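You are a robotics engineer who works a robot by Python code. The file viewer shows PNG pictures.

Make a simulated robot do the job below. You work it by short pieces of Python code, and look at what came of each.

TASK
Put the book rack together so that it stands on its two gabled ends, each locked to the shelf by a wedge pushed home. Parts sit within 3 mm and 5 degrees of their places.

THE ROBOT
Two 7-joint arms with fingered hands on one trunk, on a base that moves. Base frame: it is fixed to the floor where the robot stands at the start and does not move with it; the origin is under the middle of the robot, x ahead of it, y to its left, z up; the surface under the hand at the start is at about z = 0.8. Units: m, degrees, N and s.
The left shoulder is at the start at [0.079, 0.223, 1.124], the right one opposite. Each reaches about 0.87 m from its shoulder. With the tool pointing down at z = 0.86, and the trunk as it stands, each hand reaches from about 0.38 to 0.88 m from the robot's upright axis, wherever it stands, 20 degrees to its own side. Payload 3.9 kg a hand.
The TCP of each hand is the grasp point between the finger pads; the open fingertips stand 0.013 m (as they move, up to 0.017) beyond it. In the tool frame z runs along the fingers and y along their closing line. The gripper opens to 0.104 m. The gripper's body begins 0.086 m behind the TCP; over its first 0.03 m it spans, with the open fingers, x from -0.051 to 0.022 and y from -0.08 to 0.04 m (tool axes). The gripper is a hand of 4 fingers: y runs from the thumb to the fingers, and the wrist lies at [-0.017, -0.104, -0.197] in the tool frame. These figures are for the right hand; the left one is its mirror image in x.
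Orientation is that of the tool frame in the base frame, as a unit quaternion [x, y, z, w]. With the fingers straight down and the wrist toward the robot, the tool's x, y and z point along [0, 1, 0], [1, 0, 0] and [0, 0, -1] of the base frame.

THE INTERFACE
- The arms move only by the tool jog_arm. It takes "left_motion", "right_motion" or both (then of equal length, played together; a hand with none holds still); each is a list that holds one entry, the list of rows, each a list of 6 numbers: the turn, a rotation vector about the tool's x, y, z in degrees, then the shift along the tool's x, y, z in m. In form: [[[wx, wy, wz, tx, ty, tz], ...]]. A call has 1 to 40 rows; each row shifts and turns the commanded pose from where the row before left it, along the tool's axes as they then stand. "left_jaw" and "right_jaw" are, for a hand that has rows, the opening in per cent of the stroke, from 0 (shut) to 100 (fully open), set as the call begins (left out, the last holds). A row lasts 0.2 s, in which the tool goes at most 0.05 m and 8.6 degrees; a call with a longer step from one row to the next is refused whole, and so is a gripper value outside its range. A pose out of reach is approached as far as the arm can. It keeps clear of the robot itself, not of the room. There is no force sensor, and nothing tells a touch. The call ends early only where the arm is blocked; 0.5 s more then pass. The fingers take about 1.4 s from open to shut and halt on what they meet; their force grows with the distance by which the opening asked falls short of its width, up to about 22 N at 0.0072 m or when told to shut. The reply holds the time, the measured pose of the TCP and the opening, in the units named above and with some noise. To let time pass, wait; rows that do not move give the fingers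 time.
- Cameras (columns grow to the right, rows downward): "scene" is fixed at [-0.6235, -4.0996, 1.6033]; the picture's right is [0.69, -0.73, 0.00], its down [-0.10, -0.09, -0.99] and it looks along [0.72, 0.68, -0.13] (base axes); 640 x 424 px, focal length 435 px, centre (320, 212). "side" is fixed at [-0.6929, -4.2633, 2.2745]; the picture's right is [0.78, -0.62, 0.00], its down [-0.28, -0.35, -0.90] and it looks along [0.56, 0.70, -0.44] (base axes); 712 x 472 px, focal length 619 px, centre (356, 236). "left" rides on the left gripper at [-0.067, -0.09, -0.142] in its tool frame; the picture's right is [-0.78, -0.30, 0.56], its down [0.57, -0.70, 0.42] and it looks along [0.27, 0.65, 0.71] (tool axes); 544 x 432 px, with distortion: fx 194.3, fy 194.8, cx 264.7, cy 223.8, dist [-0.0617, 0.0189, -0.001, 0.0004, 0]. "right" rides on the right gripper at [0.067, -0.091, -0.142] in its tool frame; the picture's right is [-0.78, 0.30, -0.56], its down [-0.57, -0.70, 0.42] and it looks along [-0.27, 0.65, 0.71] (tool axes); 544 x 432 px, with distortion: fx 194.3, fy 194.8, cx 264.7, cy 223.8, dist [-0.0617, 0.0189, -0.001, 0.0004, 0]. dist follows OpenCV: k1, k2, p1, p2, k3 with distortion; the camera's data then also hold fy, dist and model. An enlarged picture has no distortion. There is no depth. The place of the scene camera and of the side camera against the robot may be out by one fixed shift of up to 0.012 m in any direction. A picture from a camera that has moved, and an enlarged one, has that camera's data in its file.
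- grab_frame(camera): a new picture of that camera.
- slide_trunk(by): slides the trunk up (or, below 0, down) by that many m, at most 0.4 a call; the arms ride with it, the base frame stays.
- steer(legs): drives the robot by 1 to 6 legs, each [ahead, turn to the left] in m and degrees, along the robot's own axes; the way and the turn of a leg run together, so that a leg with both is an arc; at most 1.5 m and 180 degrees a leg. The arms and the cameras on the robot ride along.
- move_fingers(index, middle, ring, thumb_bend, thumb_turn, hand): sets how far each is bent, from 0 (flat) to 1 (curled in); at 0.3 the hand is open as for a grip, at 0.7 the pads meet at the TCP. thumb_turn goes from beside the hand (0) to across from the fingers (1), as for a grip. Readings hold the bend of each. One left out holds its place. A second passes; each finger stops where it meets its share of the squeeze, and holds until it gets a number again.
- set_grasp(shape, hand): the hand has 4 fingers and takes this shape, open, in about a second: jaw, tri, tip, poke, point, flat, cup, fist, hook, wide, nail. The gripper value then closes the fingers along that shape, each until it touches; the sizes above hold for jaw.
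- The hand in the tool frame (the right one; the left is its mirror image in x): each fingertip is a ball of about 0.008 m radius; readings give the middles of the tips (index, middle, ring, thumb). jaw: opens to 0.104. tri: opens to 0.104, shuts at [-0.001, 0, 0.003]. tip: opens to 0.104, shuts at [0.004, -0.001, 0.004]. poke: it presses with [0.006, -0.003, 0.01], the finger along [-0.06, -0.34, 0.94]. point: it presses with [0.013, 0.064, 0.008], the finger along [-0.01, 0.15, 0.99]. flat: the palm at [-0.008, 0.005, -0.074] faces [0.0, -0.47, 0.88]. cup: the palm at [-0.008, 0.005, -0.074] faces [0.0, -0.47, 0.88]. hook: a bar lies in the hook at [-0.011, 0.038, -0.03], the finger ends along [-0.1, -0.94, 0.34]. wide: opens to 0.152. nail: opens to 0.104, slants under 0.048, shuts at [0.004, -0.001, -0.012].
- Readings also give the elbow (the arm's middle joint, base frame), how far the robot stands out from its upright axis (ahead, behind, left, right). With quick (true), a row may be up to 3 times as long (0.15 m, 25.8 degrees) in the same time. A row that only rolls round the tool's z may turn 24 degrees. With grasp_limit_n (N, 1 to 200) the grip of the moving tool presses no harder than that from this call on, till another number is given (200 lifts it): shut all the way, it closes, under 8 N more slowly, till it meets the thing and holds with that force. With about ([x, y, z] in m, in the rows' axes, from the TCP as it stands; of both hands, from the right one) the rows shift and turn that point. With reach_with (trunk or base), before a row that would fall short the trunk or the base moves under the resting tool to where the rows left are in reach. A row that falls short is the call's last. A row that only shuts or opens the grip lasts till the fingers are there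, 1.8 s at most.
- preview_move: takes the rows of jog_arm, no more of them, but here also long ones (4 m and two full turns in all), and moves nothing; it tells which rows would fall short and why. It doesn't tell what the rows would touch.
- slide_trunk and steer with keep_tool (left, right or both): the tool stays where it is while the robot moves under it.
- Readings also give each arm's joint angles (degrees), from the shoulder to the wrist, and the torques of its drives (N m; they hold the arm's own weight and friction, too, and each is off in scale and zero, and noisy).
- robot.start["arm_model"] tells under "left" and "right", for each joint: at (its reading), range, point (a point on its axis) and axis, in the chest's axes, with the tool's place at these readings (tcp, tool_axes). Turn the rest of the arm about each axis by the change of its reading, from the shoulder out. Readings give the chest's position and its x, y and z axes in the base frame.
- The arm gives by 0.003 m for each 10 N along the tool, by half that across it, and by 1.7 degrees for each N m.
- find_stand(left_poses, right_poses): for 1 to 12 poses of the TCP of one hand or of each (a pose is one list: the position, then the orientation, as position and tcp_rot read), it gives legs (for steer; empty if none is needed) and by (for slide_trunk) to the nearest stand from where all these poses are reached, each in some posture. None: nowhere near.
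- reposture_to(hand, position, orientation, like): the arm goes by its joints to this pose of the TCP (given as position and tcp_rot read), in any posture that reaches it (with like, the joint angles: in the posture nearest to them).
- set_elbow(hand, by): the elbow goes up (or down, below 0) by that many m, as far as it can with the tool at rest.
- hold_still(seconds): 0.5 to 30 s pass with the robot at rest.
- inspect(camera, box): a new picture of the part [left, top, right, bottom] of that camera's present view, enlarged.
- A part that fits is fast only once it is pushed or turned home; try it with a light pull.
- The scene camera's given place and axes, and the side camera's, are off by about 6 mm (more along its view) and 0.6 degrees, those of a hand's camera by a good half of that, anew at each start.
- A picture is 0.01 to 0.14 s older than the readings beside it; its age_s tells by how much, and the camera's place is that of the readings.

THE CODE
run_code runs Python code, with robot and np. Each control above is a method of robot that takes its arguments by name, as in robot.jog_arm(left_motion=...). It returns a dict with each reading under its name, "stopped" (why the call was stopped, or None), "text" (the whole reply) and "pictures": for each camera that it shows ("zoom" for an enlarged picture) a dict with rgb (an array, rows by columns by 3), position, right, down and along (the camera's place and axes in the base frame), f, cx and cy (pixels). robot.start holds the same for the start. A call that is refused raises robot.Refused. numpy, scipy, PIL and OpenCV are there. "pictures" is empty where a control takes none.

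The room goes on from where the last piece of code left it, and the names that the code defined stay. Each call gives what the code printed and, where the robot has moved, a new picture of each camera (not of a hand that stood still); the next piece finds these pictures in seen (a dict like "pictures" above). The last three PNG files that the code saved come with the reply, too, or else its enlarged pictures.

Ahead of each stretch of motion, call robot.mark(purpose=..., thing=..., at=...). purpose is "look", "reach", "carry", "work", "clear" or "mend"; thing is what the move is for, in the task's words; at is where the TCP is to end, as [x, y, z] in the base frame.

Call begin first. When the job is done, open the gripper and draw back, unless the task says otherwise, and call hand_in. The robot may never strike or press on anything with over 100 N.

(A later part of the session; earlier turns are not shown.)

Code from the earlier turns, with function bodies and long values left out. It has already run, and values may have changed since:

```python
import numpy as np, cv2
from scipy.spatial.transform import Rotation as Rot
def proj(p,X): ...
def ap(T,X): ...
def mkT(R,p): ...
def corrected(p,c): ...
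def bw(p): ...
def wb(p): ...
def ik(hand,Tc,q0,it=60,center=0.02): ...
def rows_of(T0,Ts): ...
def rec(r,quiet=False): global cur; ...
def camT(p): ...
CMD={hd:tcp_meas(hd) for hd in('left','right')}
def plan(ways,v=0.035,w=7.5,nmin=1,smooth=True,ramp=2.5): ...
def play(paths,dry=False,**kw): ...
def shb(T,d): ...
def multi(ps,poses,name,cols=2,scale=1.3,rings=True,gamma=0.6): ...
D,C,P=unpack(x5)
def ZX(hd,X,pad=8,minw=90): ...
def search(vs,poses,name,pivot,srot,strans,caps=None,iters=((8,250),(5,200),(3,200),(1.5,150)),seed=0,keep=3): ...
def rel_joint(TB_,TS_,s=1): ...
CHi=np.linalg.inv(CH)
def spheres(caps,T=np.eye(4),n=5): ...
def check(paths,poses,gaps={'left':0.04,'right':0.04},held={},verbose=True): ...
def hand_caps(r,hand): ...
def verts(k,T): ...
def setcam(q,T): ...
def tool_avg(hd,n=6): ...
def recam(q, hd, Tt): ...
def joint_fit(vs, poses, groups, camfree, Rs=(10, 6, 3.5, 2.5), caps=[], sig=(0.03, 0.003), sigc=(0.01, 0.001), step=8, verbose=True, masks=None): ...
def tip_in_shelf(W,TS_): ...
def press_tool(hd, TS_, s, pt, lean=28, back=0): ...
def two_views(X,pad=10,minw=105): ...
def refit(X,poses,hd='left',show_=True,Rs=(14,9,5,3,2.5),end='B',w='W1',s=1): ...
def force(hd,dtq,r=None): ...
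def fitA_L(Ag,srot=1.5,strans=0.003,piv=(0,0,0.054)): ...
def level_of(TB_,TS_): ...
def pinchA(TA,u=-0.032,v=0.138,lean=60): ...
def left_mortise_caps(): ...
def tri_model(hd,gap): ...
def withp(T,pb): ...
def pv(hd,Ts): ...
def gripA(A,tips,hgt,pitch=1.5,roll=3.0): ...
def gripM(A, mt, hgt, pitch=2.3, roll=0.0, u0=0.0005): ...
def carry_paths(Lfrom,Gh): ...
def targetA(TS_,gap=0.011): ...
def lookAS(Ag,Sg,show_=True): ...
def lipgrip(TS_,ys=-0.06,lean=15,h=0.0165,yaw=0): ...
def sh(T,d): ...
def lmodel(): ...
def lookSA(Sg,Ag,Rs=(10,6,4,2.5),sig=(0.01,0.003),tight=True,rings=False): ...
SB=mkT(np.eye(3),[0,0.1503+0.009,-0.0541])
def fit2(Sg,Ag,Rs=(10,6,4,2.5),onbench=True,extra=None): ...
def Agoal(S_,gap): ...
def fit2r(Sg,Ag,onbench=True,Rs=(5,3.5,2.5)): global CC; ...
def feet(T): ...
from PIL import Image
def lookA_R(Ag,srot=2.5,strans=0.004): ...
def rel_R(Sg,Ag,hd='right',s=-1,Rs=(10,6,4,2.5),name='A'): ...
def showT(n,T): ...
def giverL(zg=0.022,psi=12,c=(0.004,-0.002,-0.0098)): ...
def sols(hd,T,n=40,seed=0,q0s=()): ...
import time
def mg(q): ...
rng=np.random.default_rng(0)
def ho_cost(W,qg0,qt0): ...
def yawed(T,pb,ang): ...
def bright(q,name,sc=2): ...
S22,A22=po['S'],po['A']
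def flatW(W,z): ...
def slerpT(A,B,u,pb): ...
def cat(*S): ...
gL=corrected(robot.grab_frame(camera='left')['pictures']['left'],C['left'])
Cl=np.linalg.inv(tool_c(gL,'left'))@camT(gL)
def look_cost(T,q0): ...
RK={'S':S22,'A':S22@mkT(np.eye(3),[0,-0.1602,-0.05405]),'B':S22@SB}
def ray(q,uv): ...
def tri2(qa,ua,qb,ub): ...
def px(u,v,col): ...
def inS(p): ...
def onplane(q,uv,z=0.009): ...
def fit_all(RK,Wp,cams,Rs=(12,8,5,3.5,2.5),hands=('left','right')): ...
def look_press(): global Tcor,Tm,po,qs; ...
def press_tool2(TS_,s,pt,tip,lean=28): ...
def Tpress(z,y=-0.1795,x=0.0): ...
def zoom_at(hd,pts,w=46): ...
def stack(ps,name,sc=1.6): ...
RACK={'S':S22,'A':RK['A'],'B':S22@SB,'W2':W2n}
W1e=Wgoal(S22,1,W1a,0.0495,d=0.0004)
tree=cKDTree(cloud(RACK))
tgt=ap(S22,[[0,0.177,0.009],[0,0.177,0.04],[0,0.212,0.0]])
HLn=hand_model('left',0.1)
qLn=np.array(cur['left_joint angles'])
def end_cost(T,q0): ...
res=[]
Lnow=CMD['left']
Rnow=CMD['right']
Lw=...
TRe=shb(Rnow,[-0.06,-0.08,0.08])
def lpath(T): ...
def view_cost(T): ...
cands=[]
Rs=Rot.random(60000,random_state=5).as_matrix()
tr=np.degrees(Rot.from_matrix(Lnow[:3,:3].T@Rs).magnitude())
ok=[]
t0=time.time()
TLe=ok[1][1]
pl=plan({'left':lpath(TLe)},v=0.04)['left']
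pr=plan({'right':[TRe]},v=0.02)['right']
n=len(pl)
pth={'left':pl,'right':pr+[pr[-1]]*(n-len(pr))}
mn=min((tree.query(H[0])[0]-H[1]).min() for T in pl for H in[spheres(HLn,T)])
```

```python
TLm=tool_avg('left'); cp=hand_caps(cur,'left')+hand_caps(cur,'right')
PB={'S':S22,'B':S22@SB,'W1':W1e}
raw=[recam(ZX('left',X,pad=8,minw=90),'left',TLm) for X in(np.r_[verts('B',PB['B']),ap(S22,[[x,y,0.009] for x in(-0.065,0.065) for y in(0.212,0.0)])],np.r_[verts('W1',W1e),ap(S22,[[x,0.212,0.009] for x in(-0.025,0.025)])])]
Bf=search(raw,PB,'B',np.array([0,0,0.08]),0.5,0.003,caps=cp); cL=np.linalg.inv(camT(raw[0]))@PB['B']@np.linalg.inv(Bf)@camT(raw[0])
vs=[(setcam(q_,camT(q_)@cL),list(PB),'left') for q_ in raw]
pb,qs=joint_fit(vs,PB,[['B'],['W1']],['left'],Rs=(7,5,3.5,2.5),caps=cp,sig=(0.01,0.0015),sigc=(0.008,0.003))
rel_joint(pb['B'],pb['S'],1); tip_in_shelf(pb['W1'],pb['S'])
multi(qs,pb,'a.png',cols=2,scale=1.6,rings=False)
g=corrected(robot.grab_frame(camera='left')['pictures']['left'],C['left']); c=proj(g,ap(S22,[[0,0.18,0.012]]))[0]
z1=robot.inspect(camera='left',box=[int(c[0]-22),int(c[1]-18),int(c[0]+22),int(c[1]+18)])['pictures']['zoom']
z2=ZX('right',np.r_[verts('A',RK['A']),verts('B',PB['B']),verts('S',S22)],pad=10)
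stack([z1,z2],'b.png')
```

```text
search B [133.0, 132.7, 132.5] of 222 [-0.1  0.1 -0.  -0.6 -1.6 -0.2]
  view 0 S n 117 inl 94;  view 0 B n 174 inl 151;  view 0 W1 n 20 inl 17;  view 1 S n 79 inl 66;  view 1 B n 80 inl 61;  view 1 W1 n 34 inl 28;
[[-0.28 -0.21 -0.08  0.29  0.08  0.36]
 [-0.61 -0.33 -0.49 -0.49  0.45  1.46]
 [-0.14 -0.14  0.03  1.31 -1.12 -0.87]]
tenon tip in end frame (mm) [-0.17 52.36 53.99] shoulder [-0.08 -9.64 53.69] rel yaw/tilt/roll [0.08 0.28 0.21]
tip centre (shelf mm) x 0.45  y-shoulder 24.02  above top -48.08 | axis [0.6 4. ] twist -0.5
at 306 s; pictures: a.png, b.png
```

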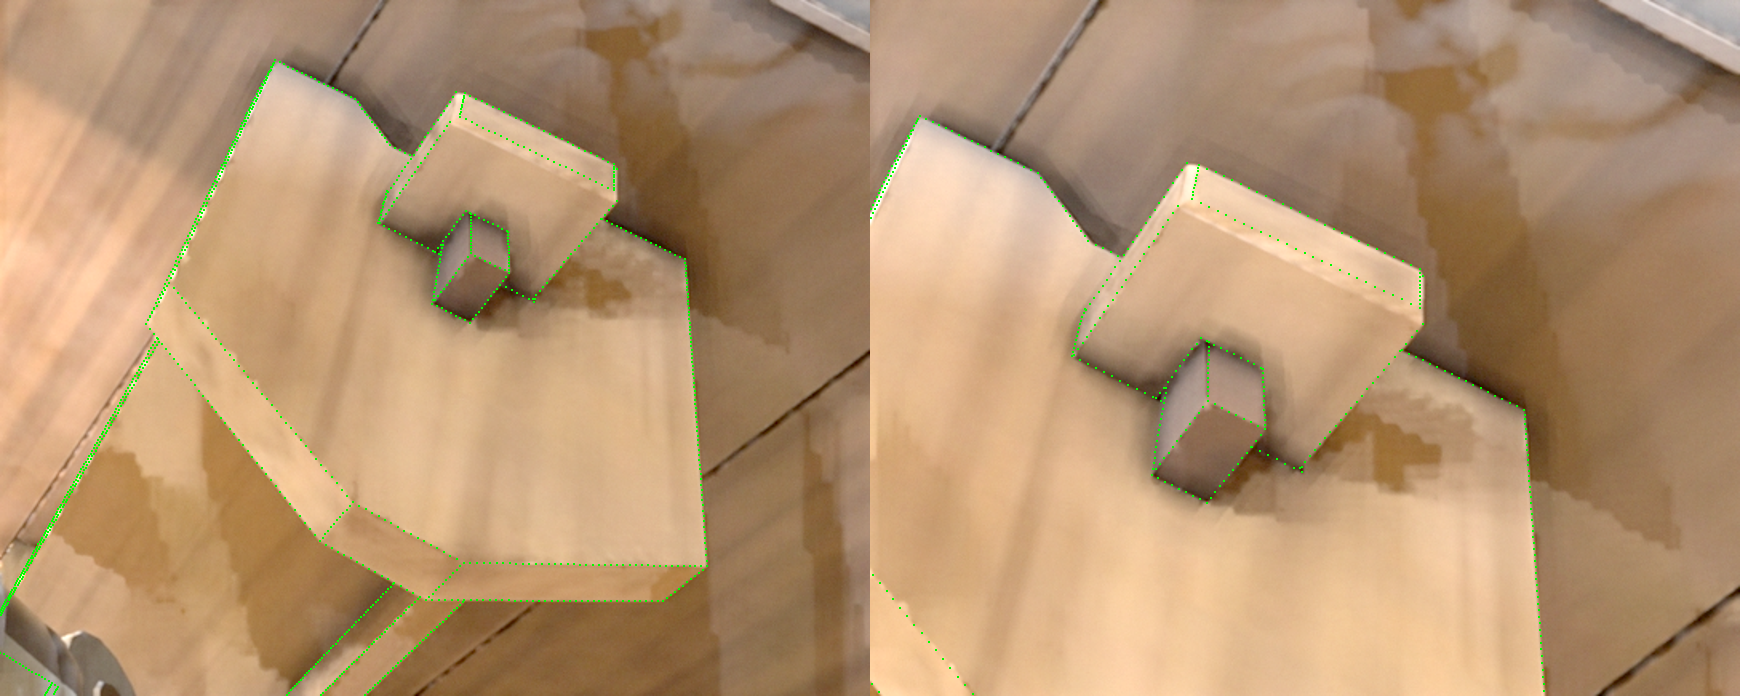

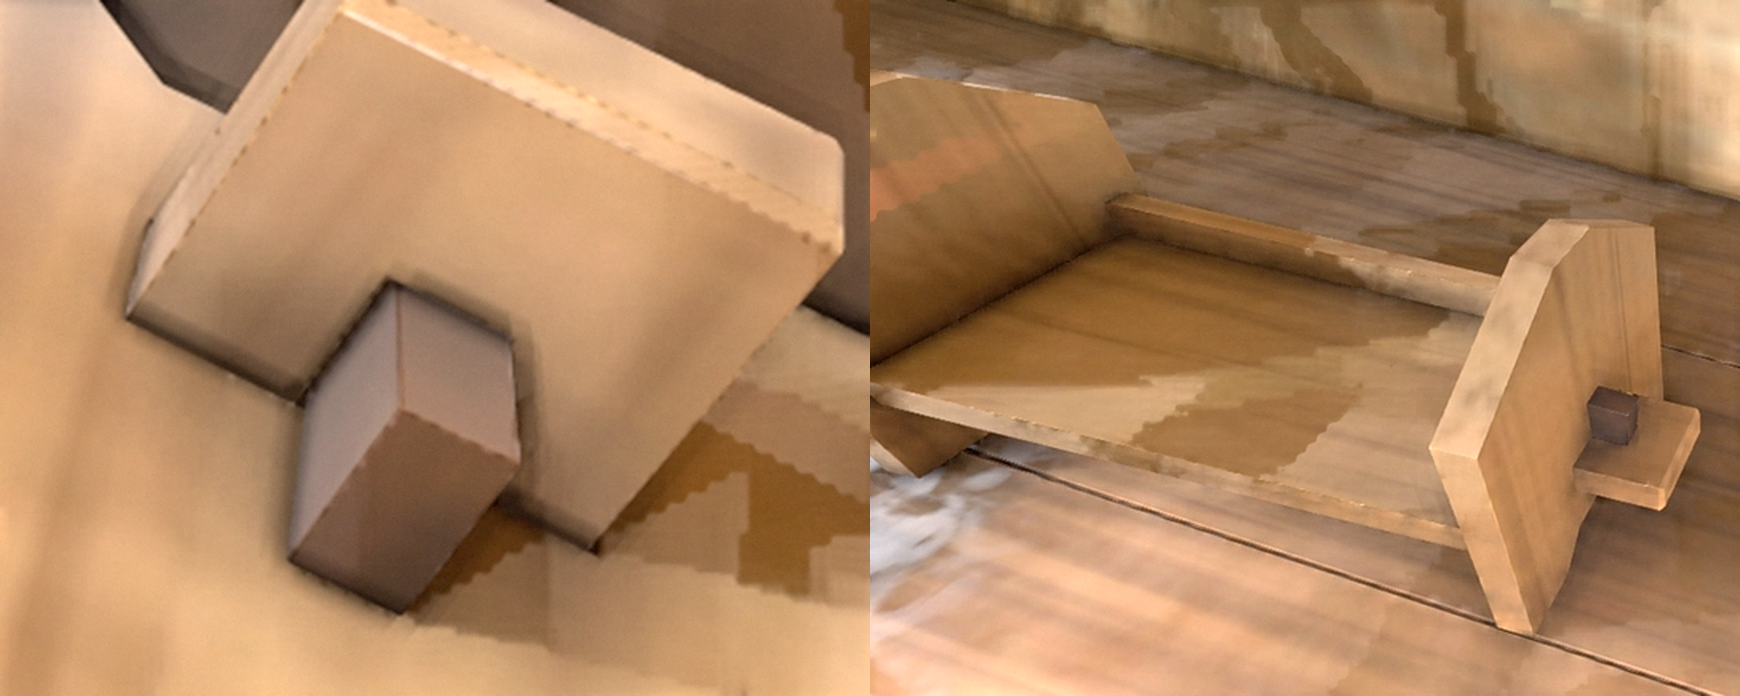

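```python
robot.mark(purpose='clear',thing='book rack',at=CMD['right'][:3,3].tolist())
r=rec(robot.set_grasp(shape='jaw',hand='right'),True); print(r['clock'],r['right_gripper_width'],r['left_gripper_width'],r['stopped'])
z1=robot.inspect(camera='side',box=[85,95,215,200])['pictures']['zoom']
z2=ZX('right',np.r_[verts('A',RK['A']),verts('B',PB['B']),verts('S',S22)],pad=14)
stack([z1,z2],'a.png')
```

```text
307.1 0.0977 0.0952 None
at 308 s; pictures: scene, right, side, a.png
```

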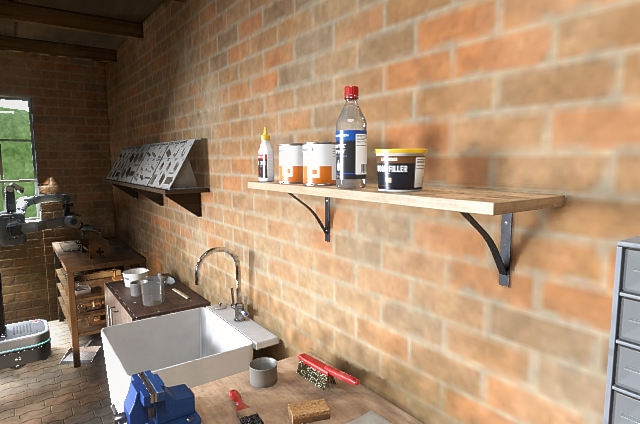

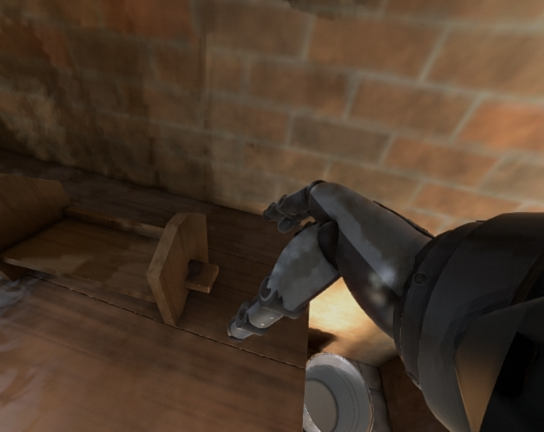

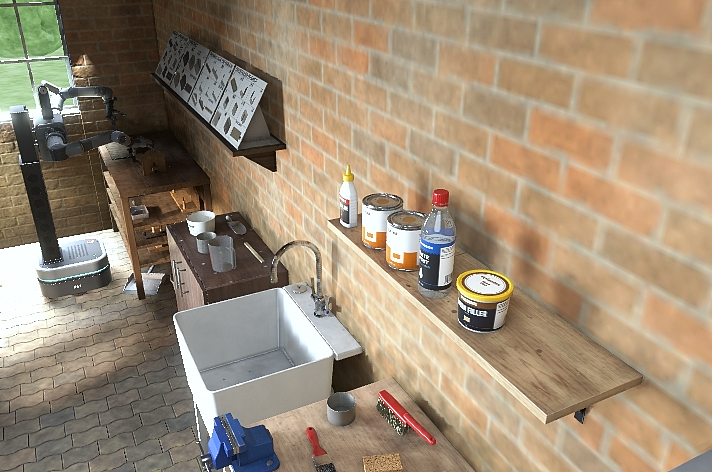

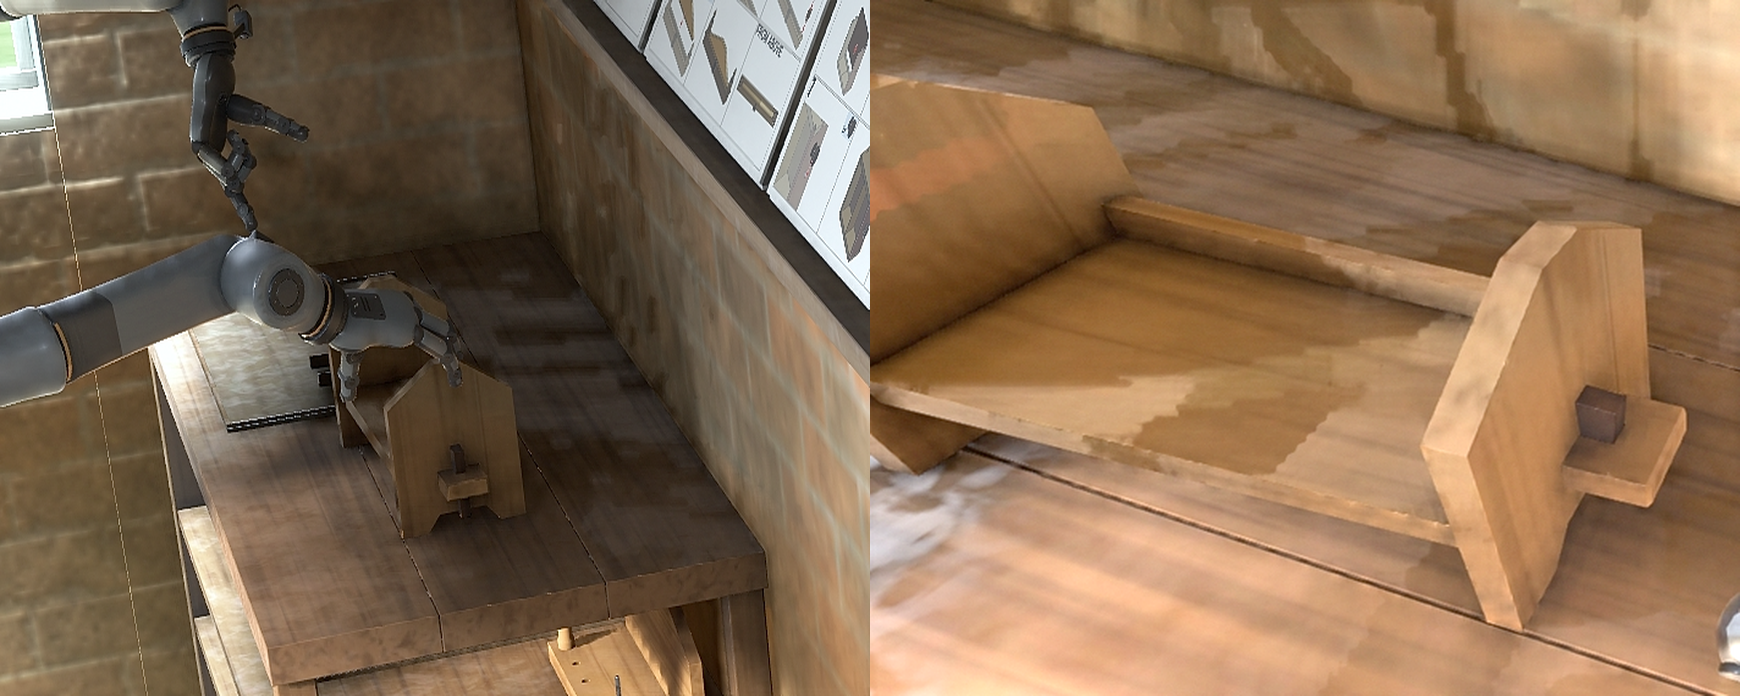

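```python
z1=robot.inspect(camera='side',box=[150,25,225,110])['pictures']['zoom']; z2=robot.inspect(camera='side',box=[195,50,275,150])['pictures']['zoom']
for z,n in((z1,'a.png'),(z2,'b.png')):
    im=z['rgb']; Image.fromarray(im).resize((im.shape[1]*2,im.shape[0]*2),Image.LANCZOS).save(n)
```

```text
at 310 s; pictures: a.png, b.png
```

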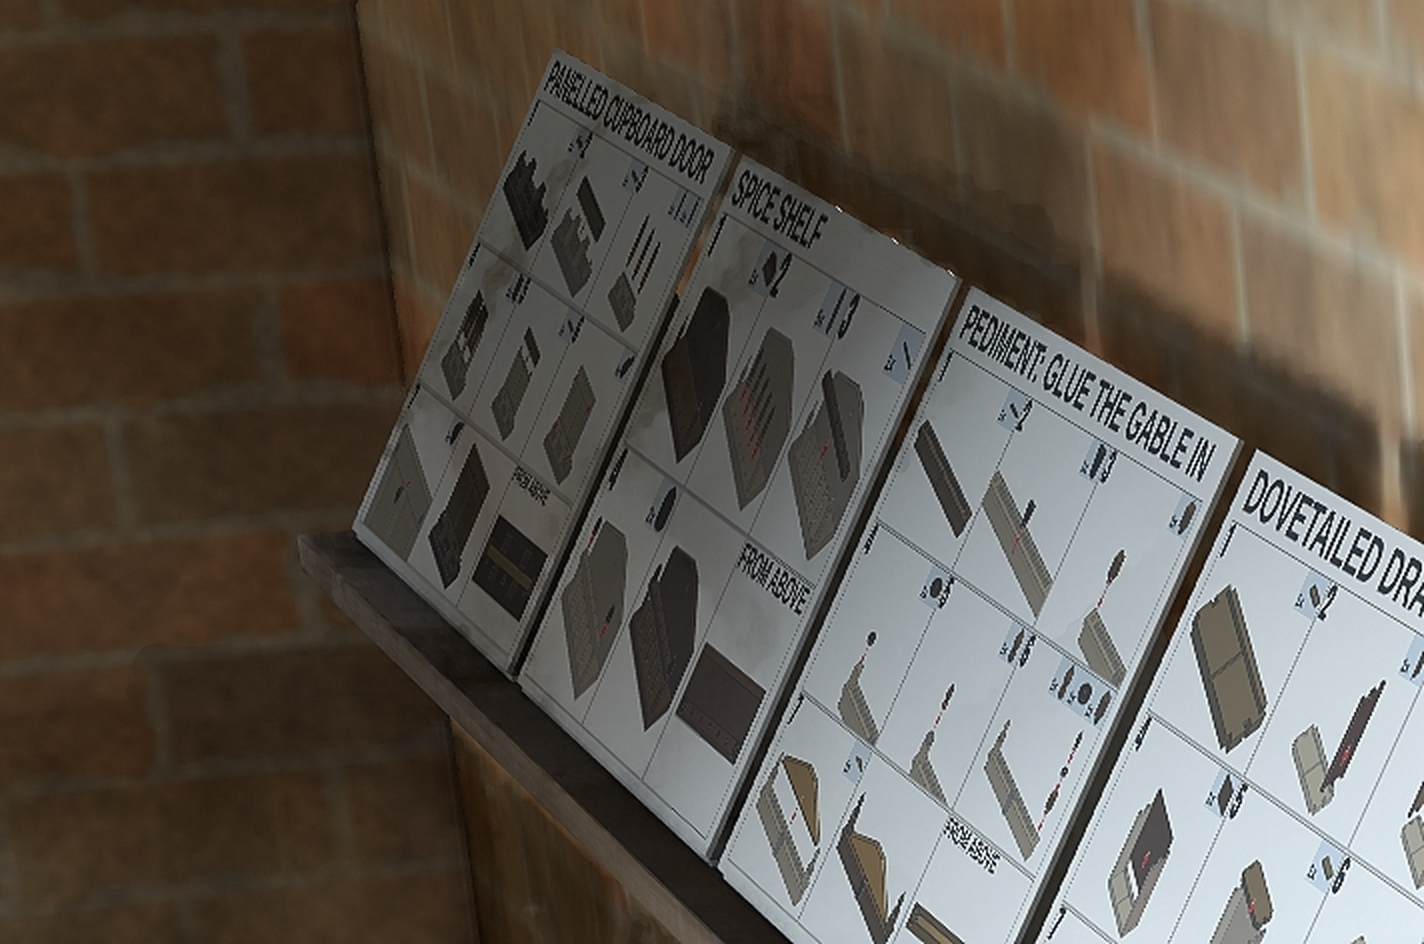

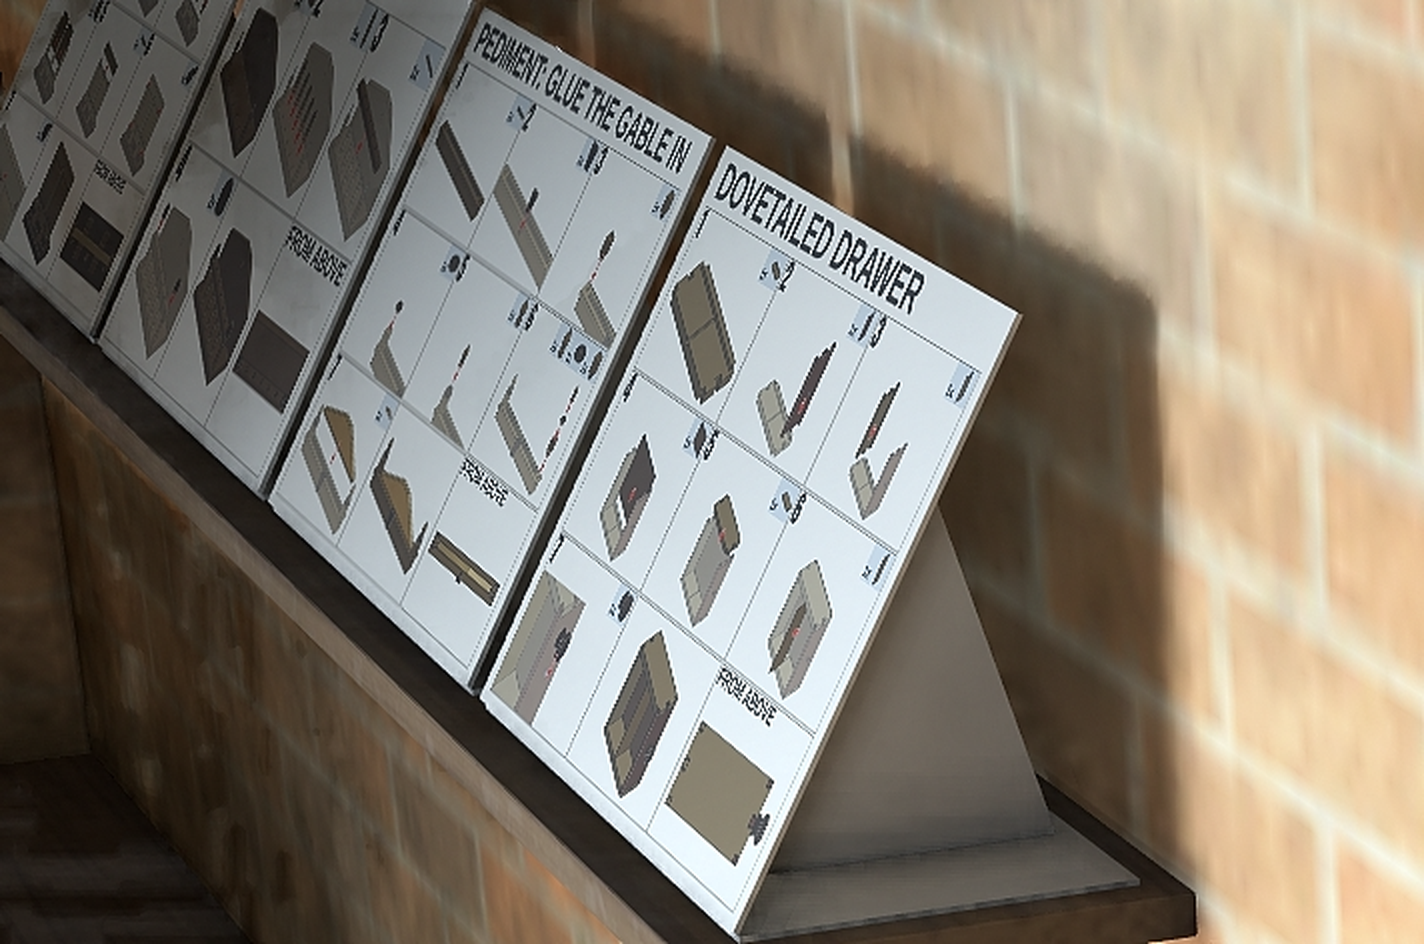

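Request:
hand_in()

```text
Handed in.
```

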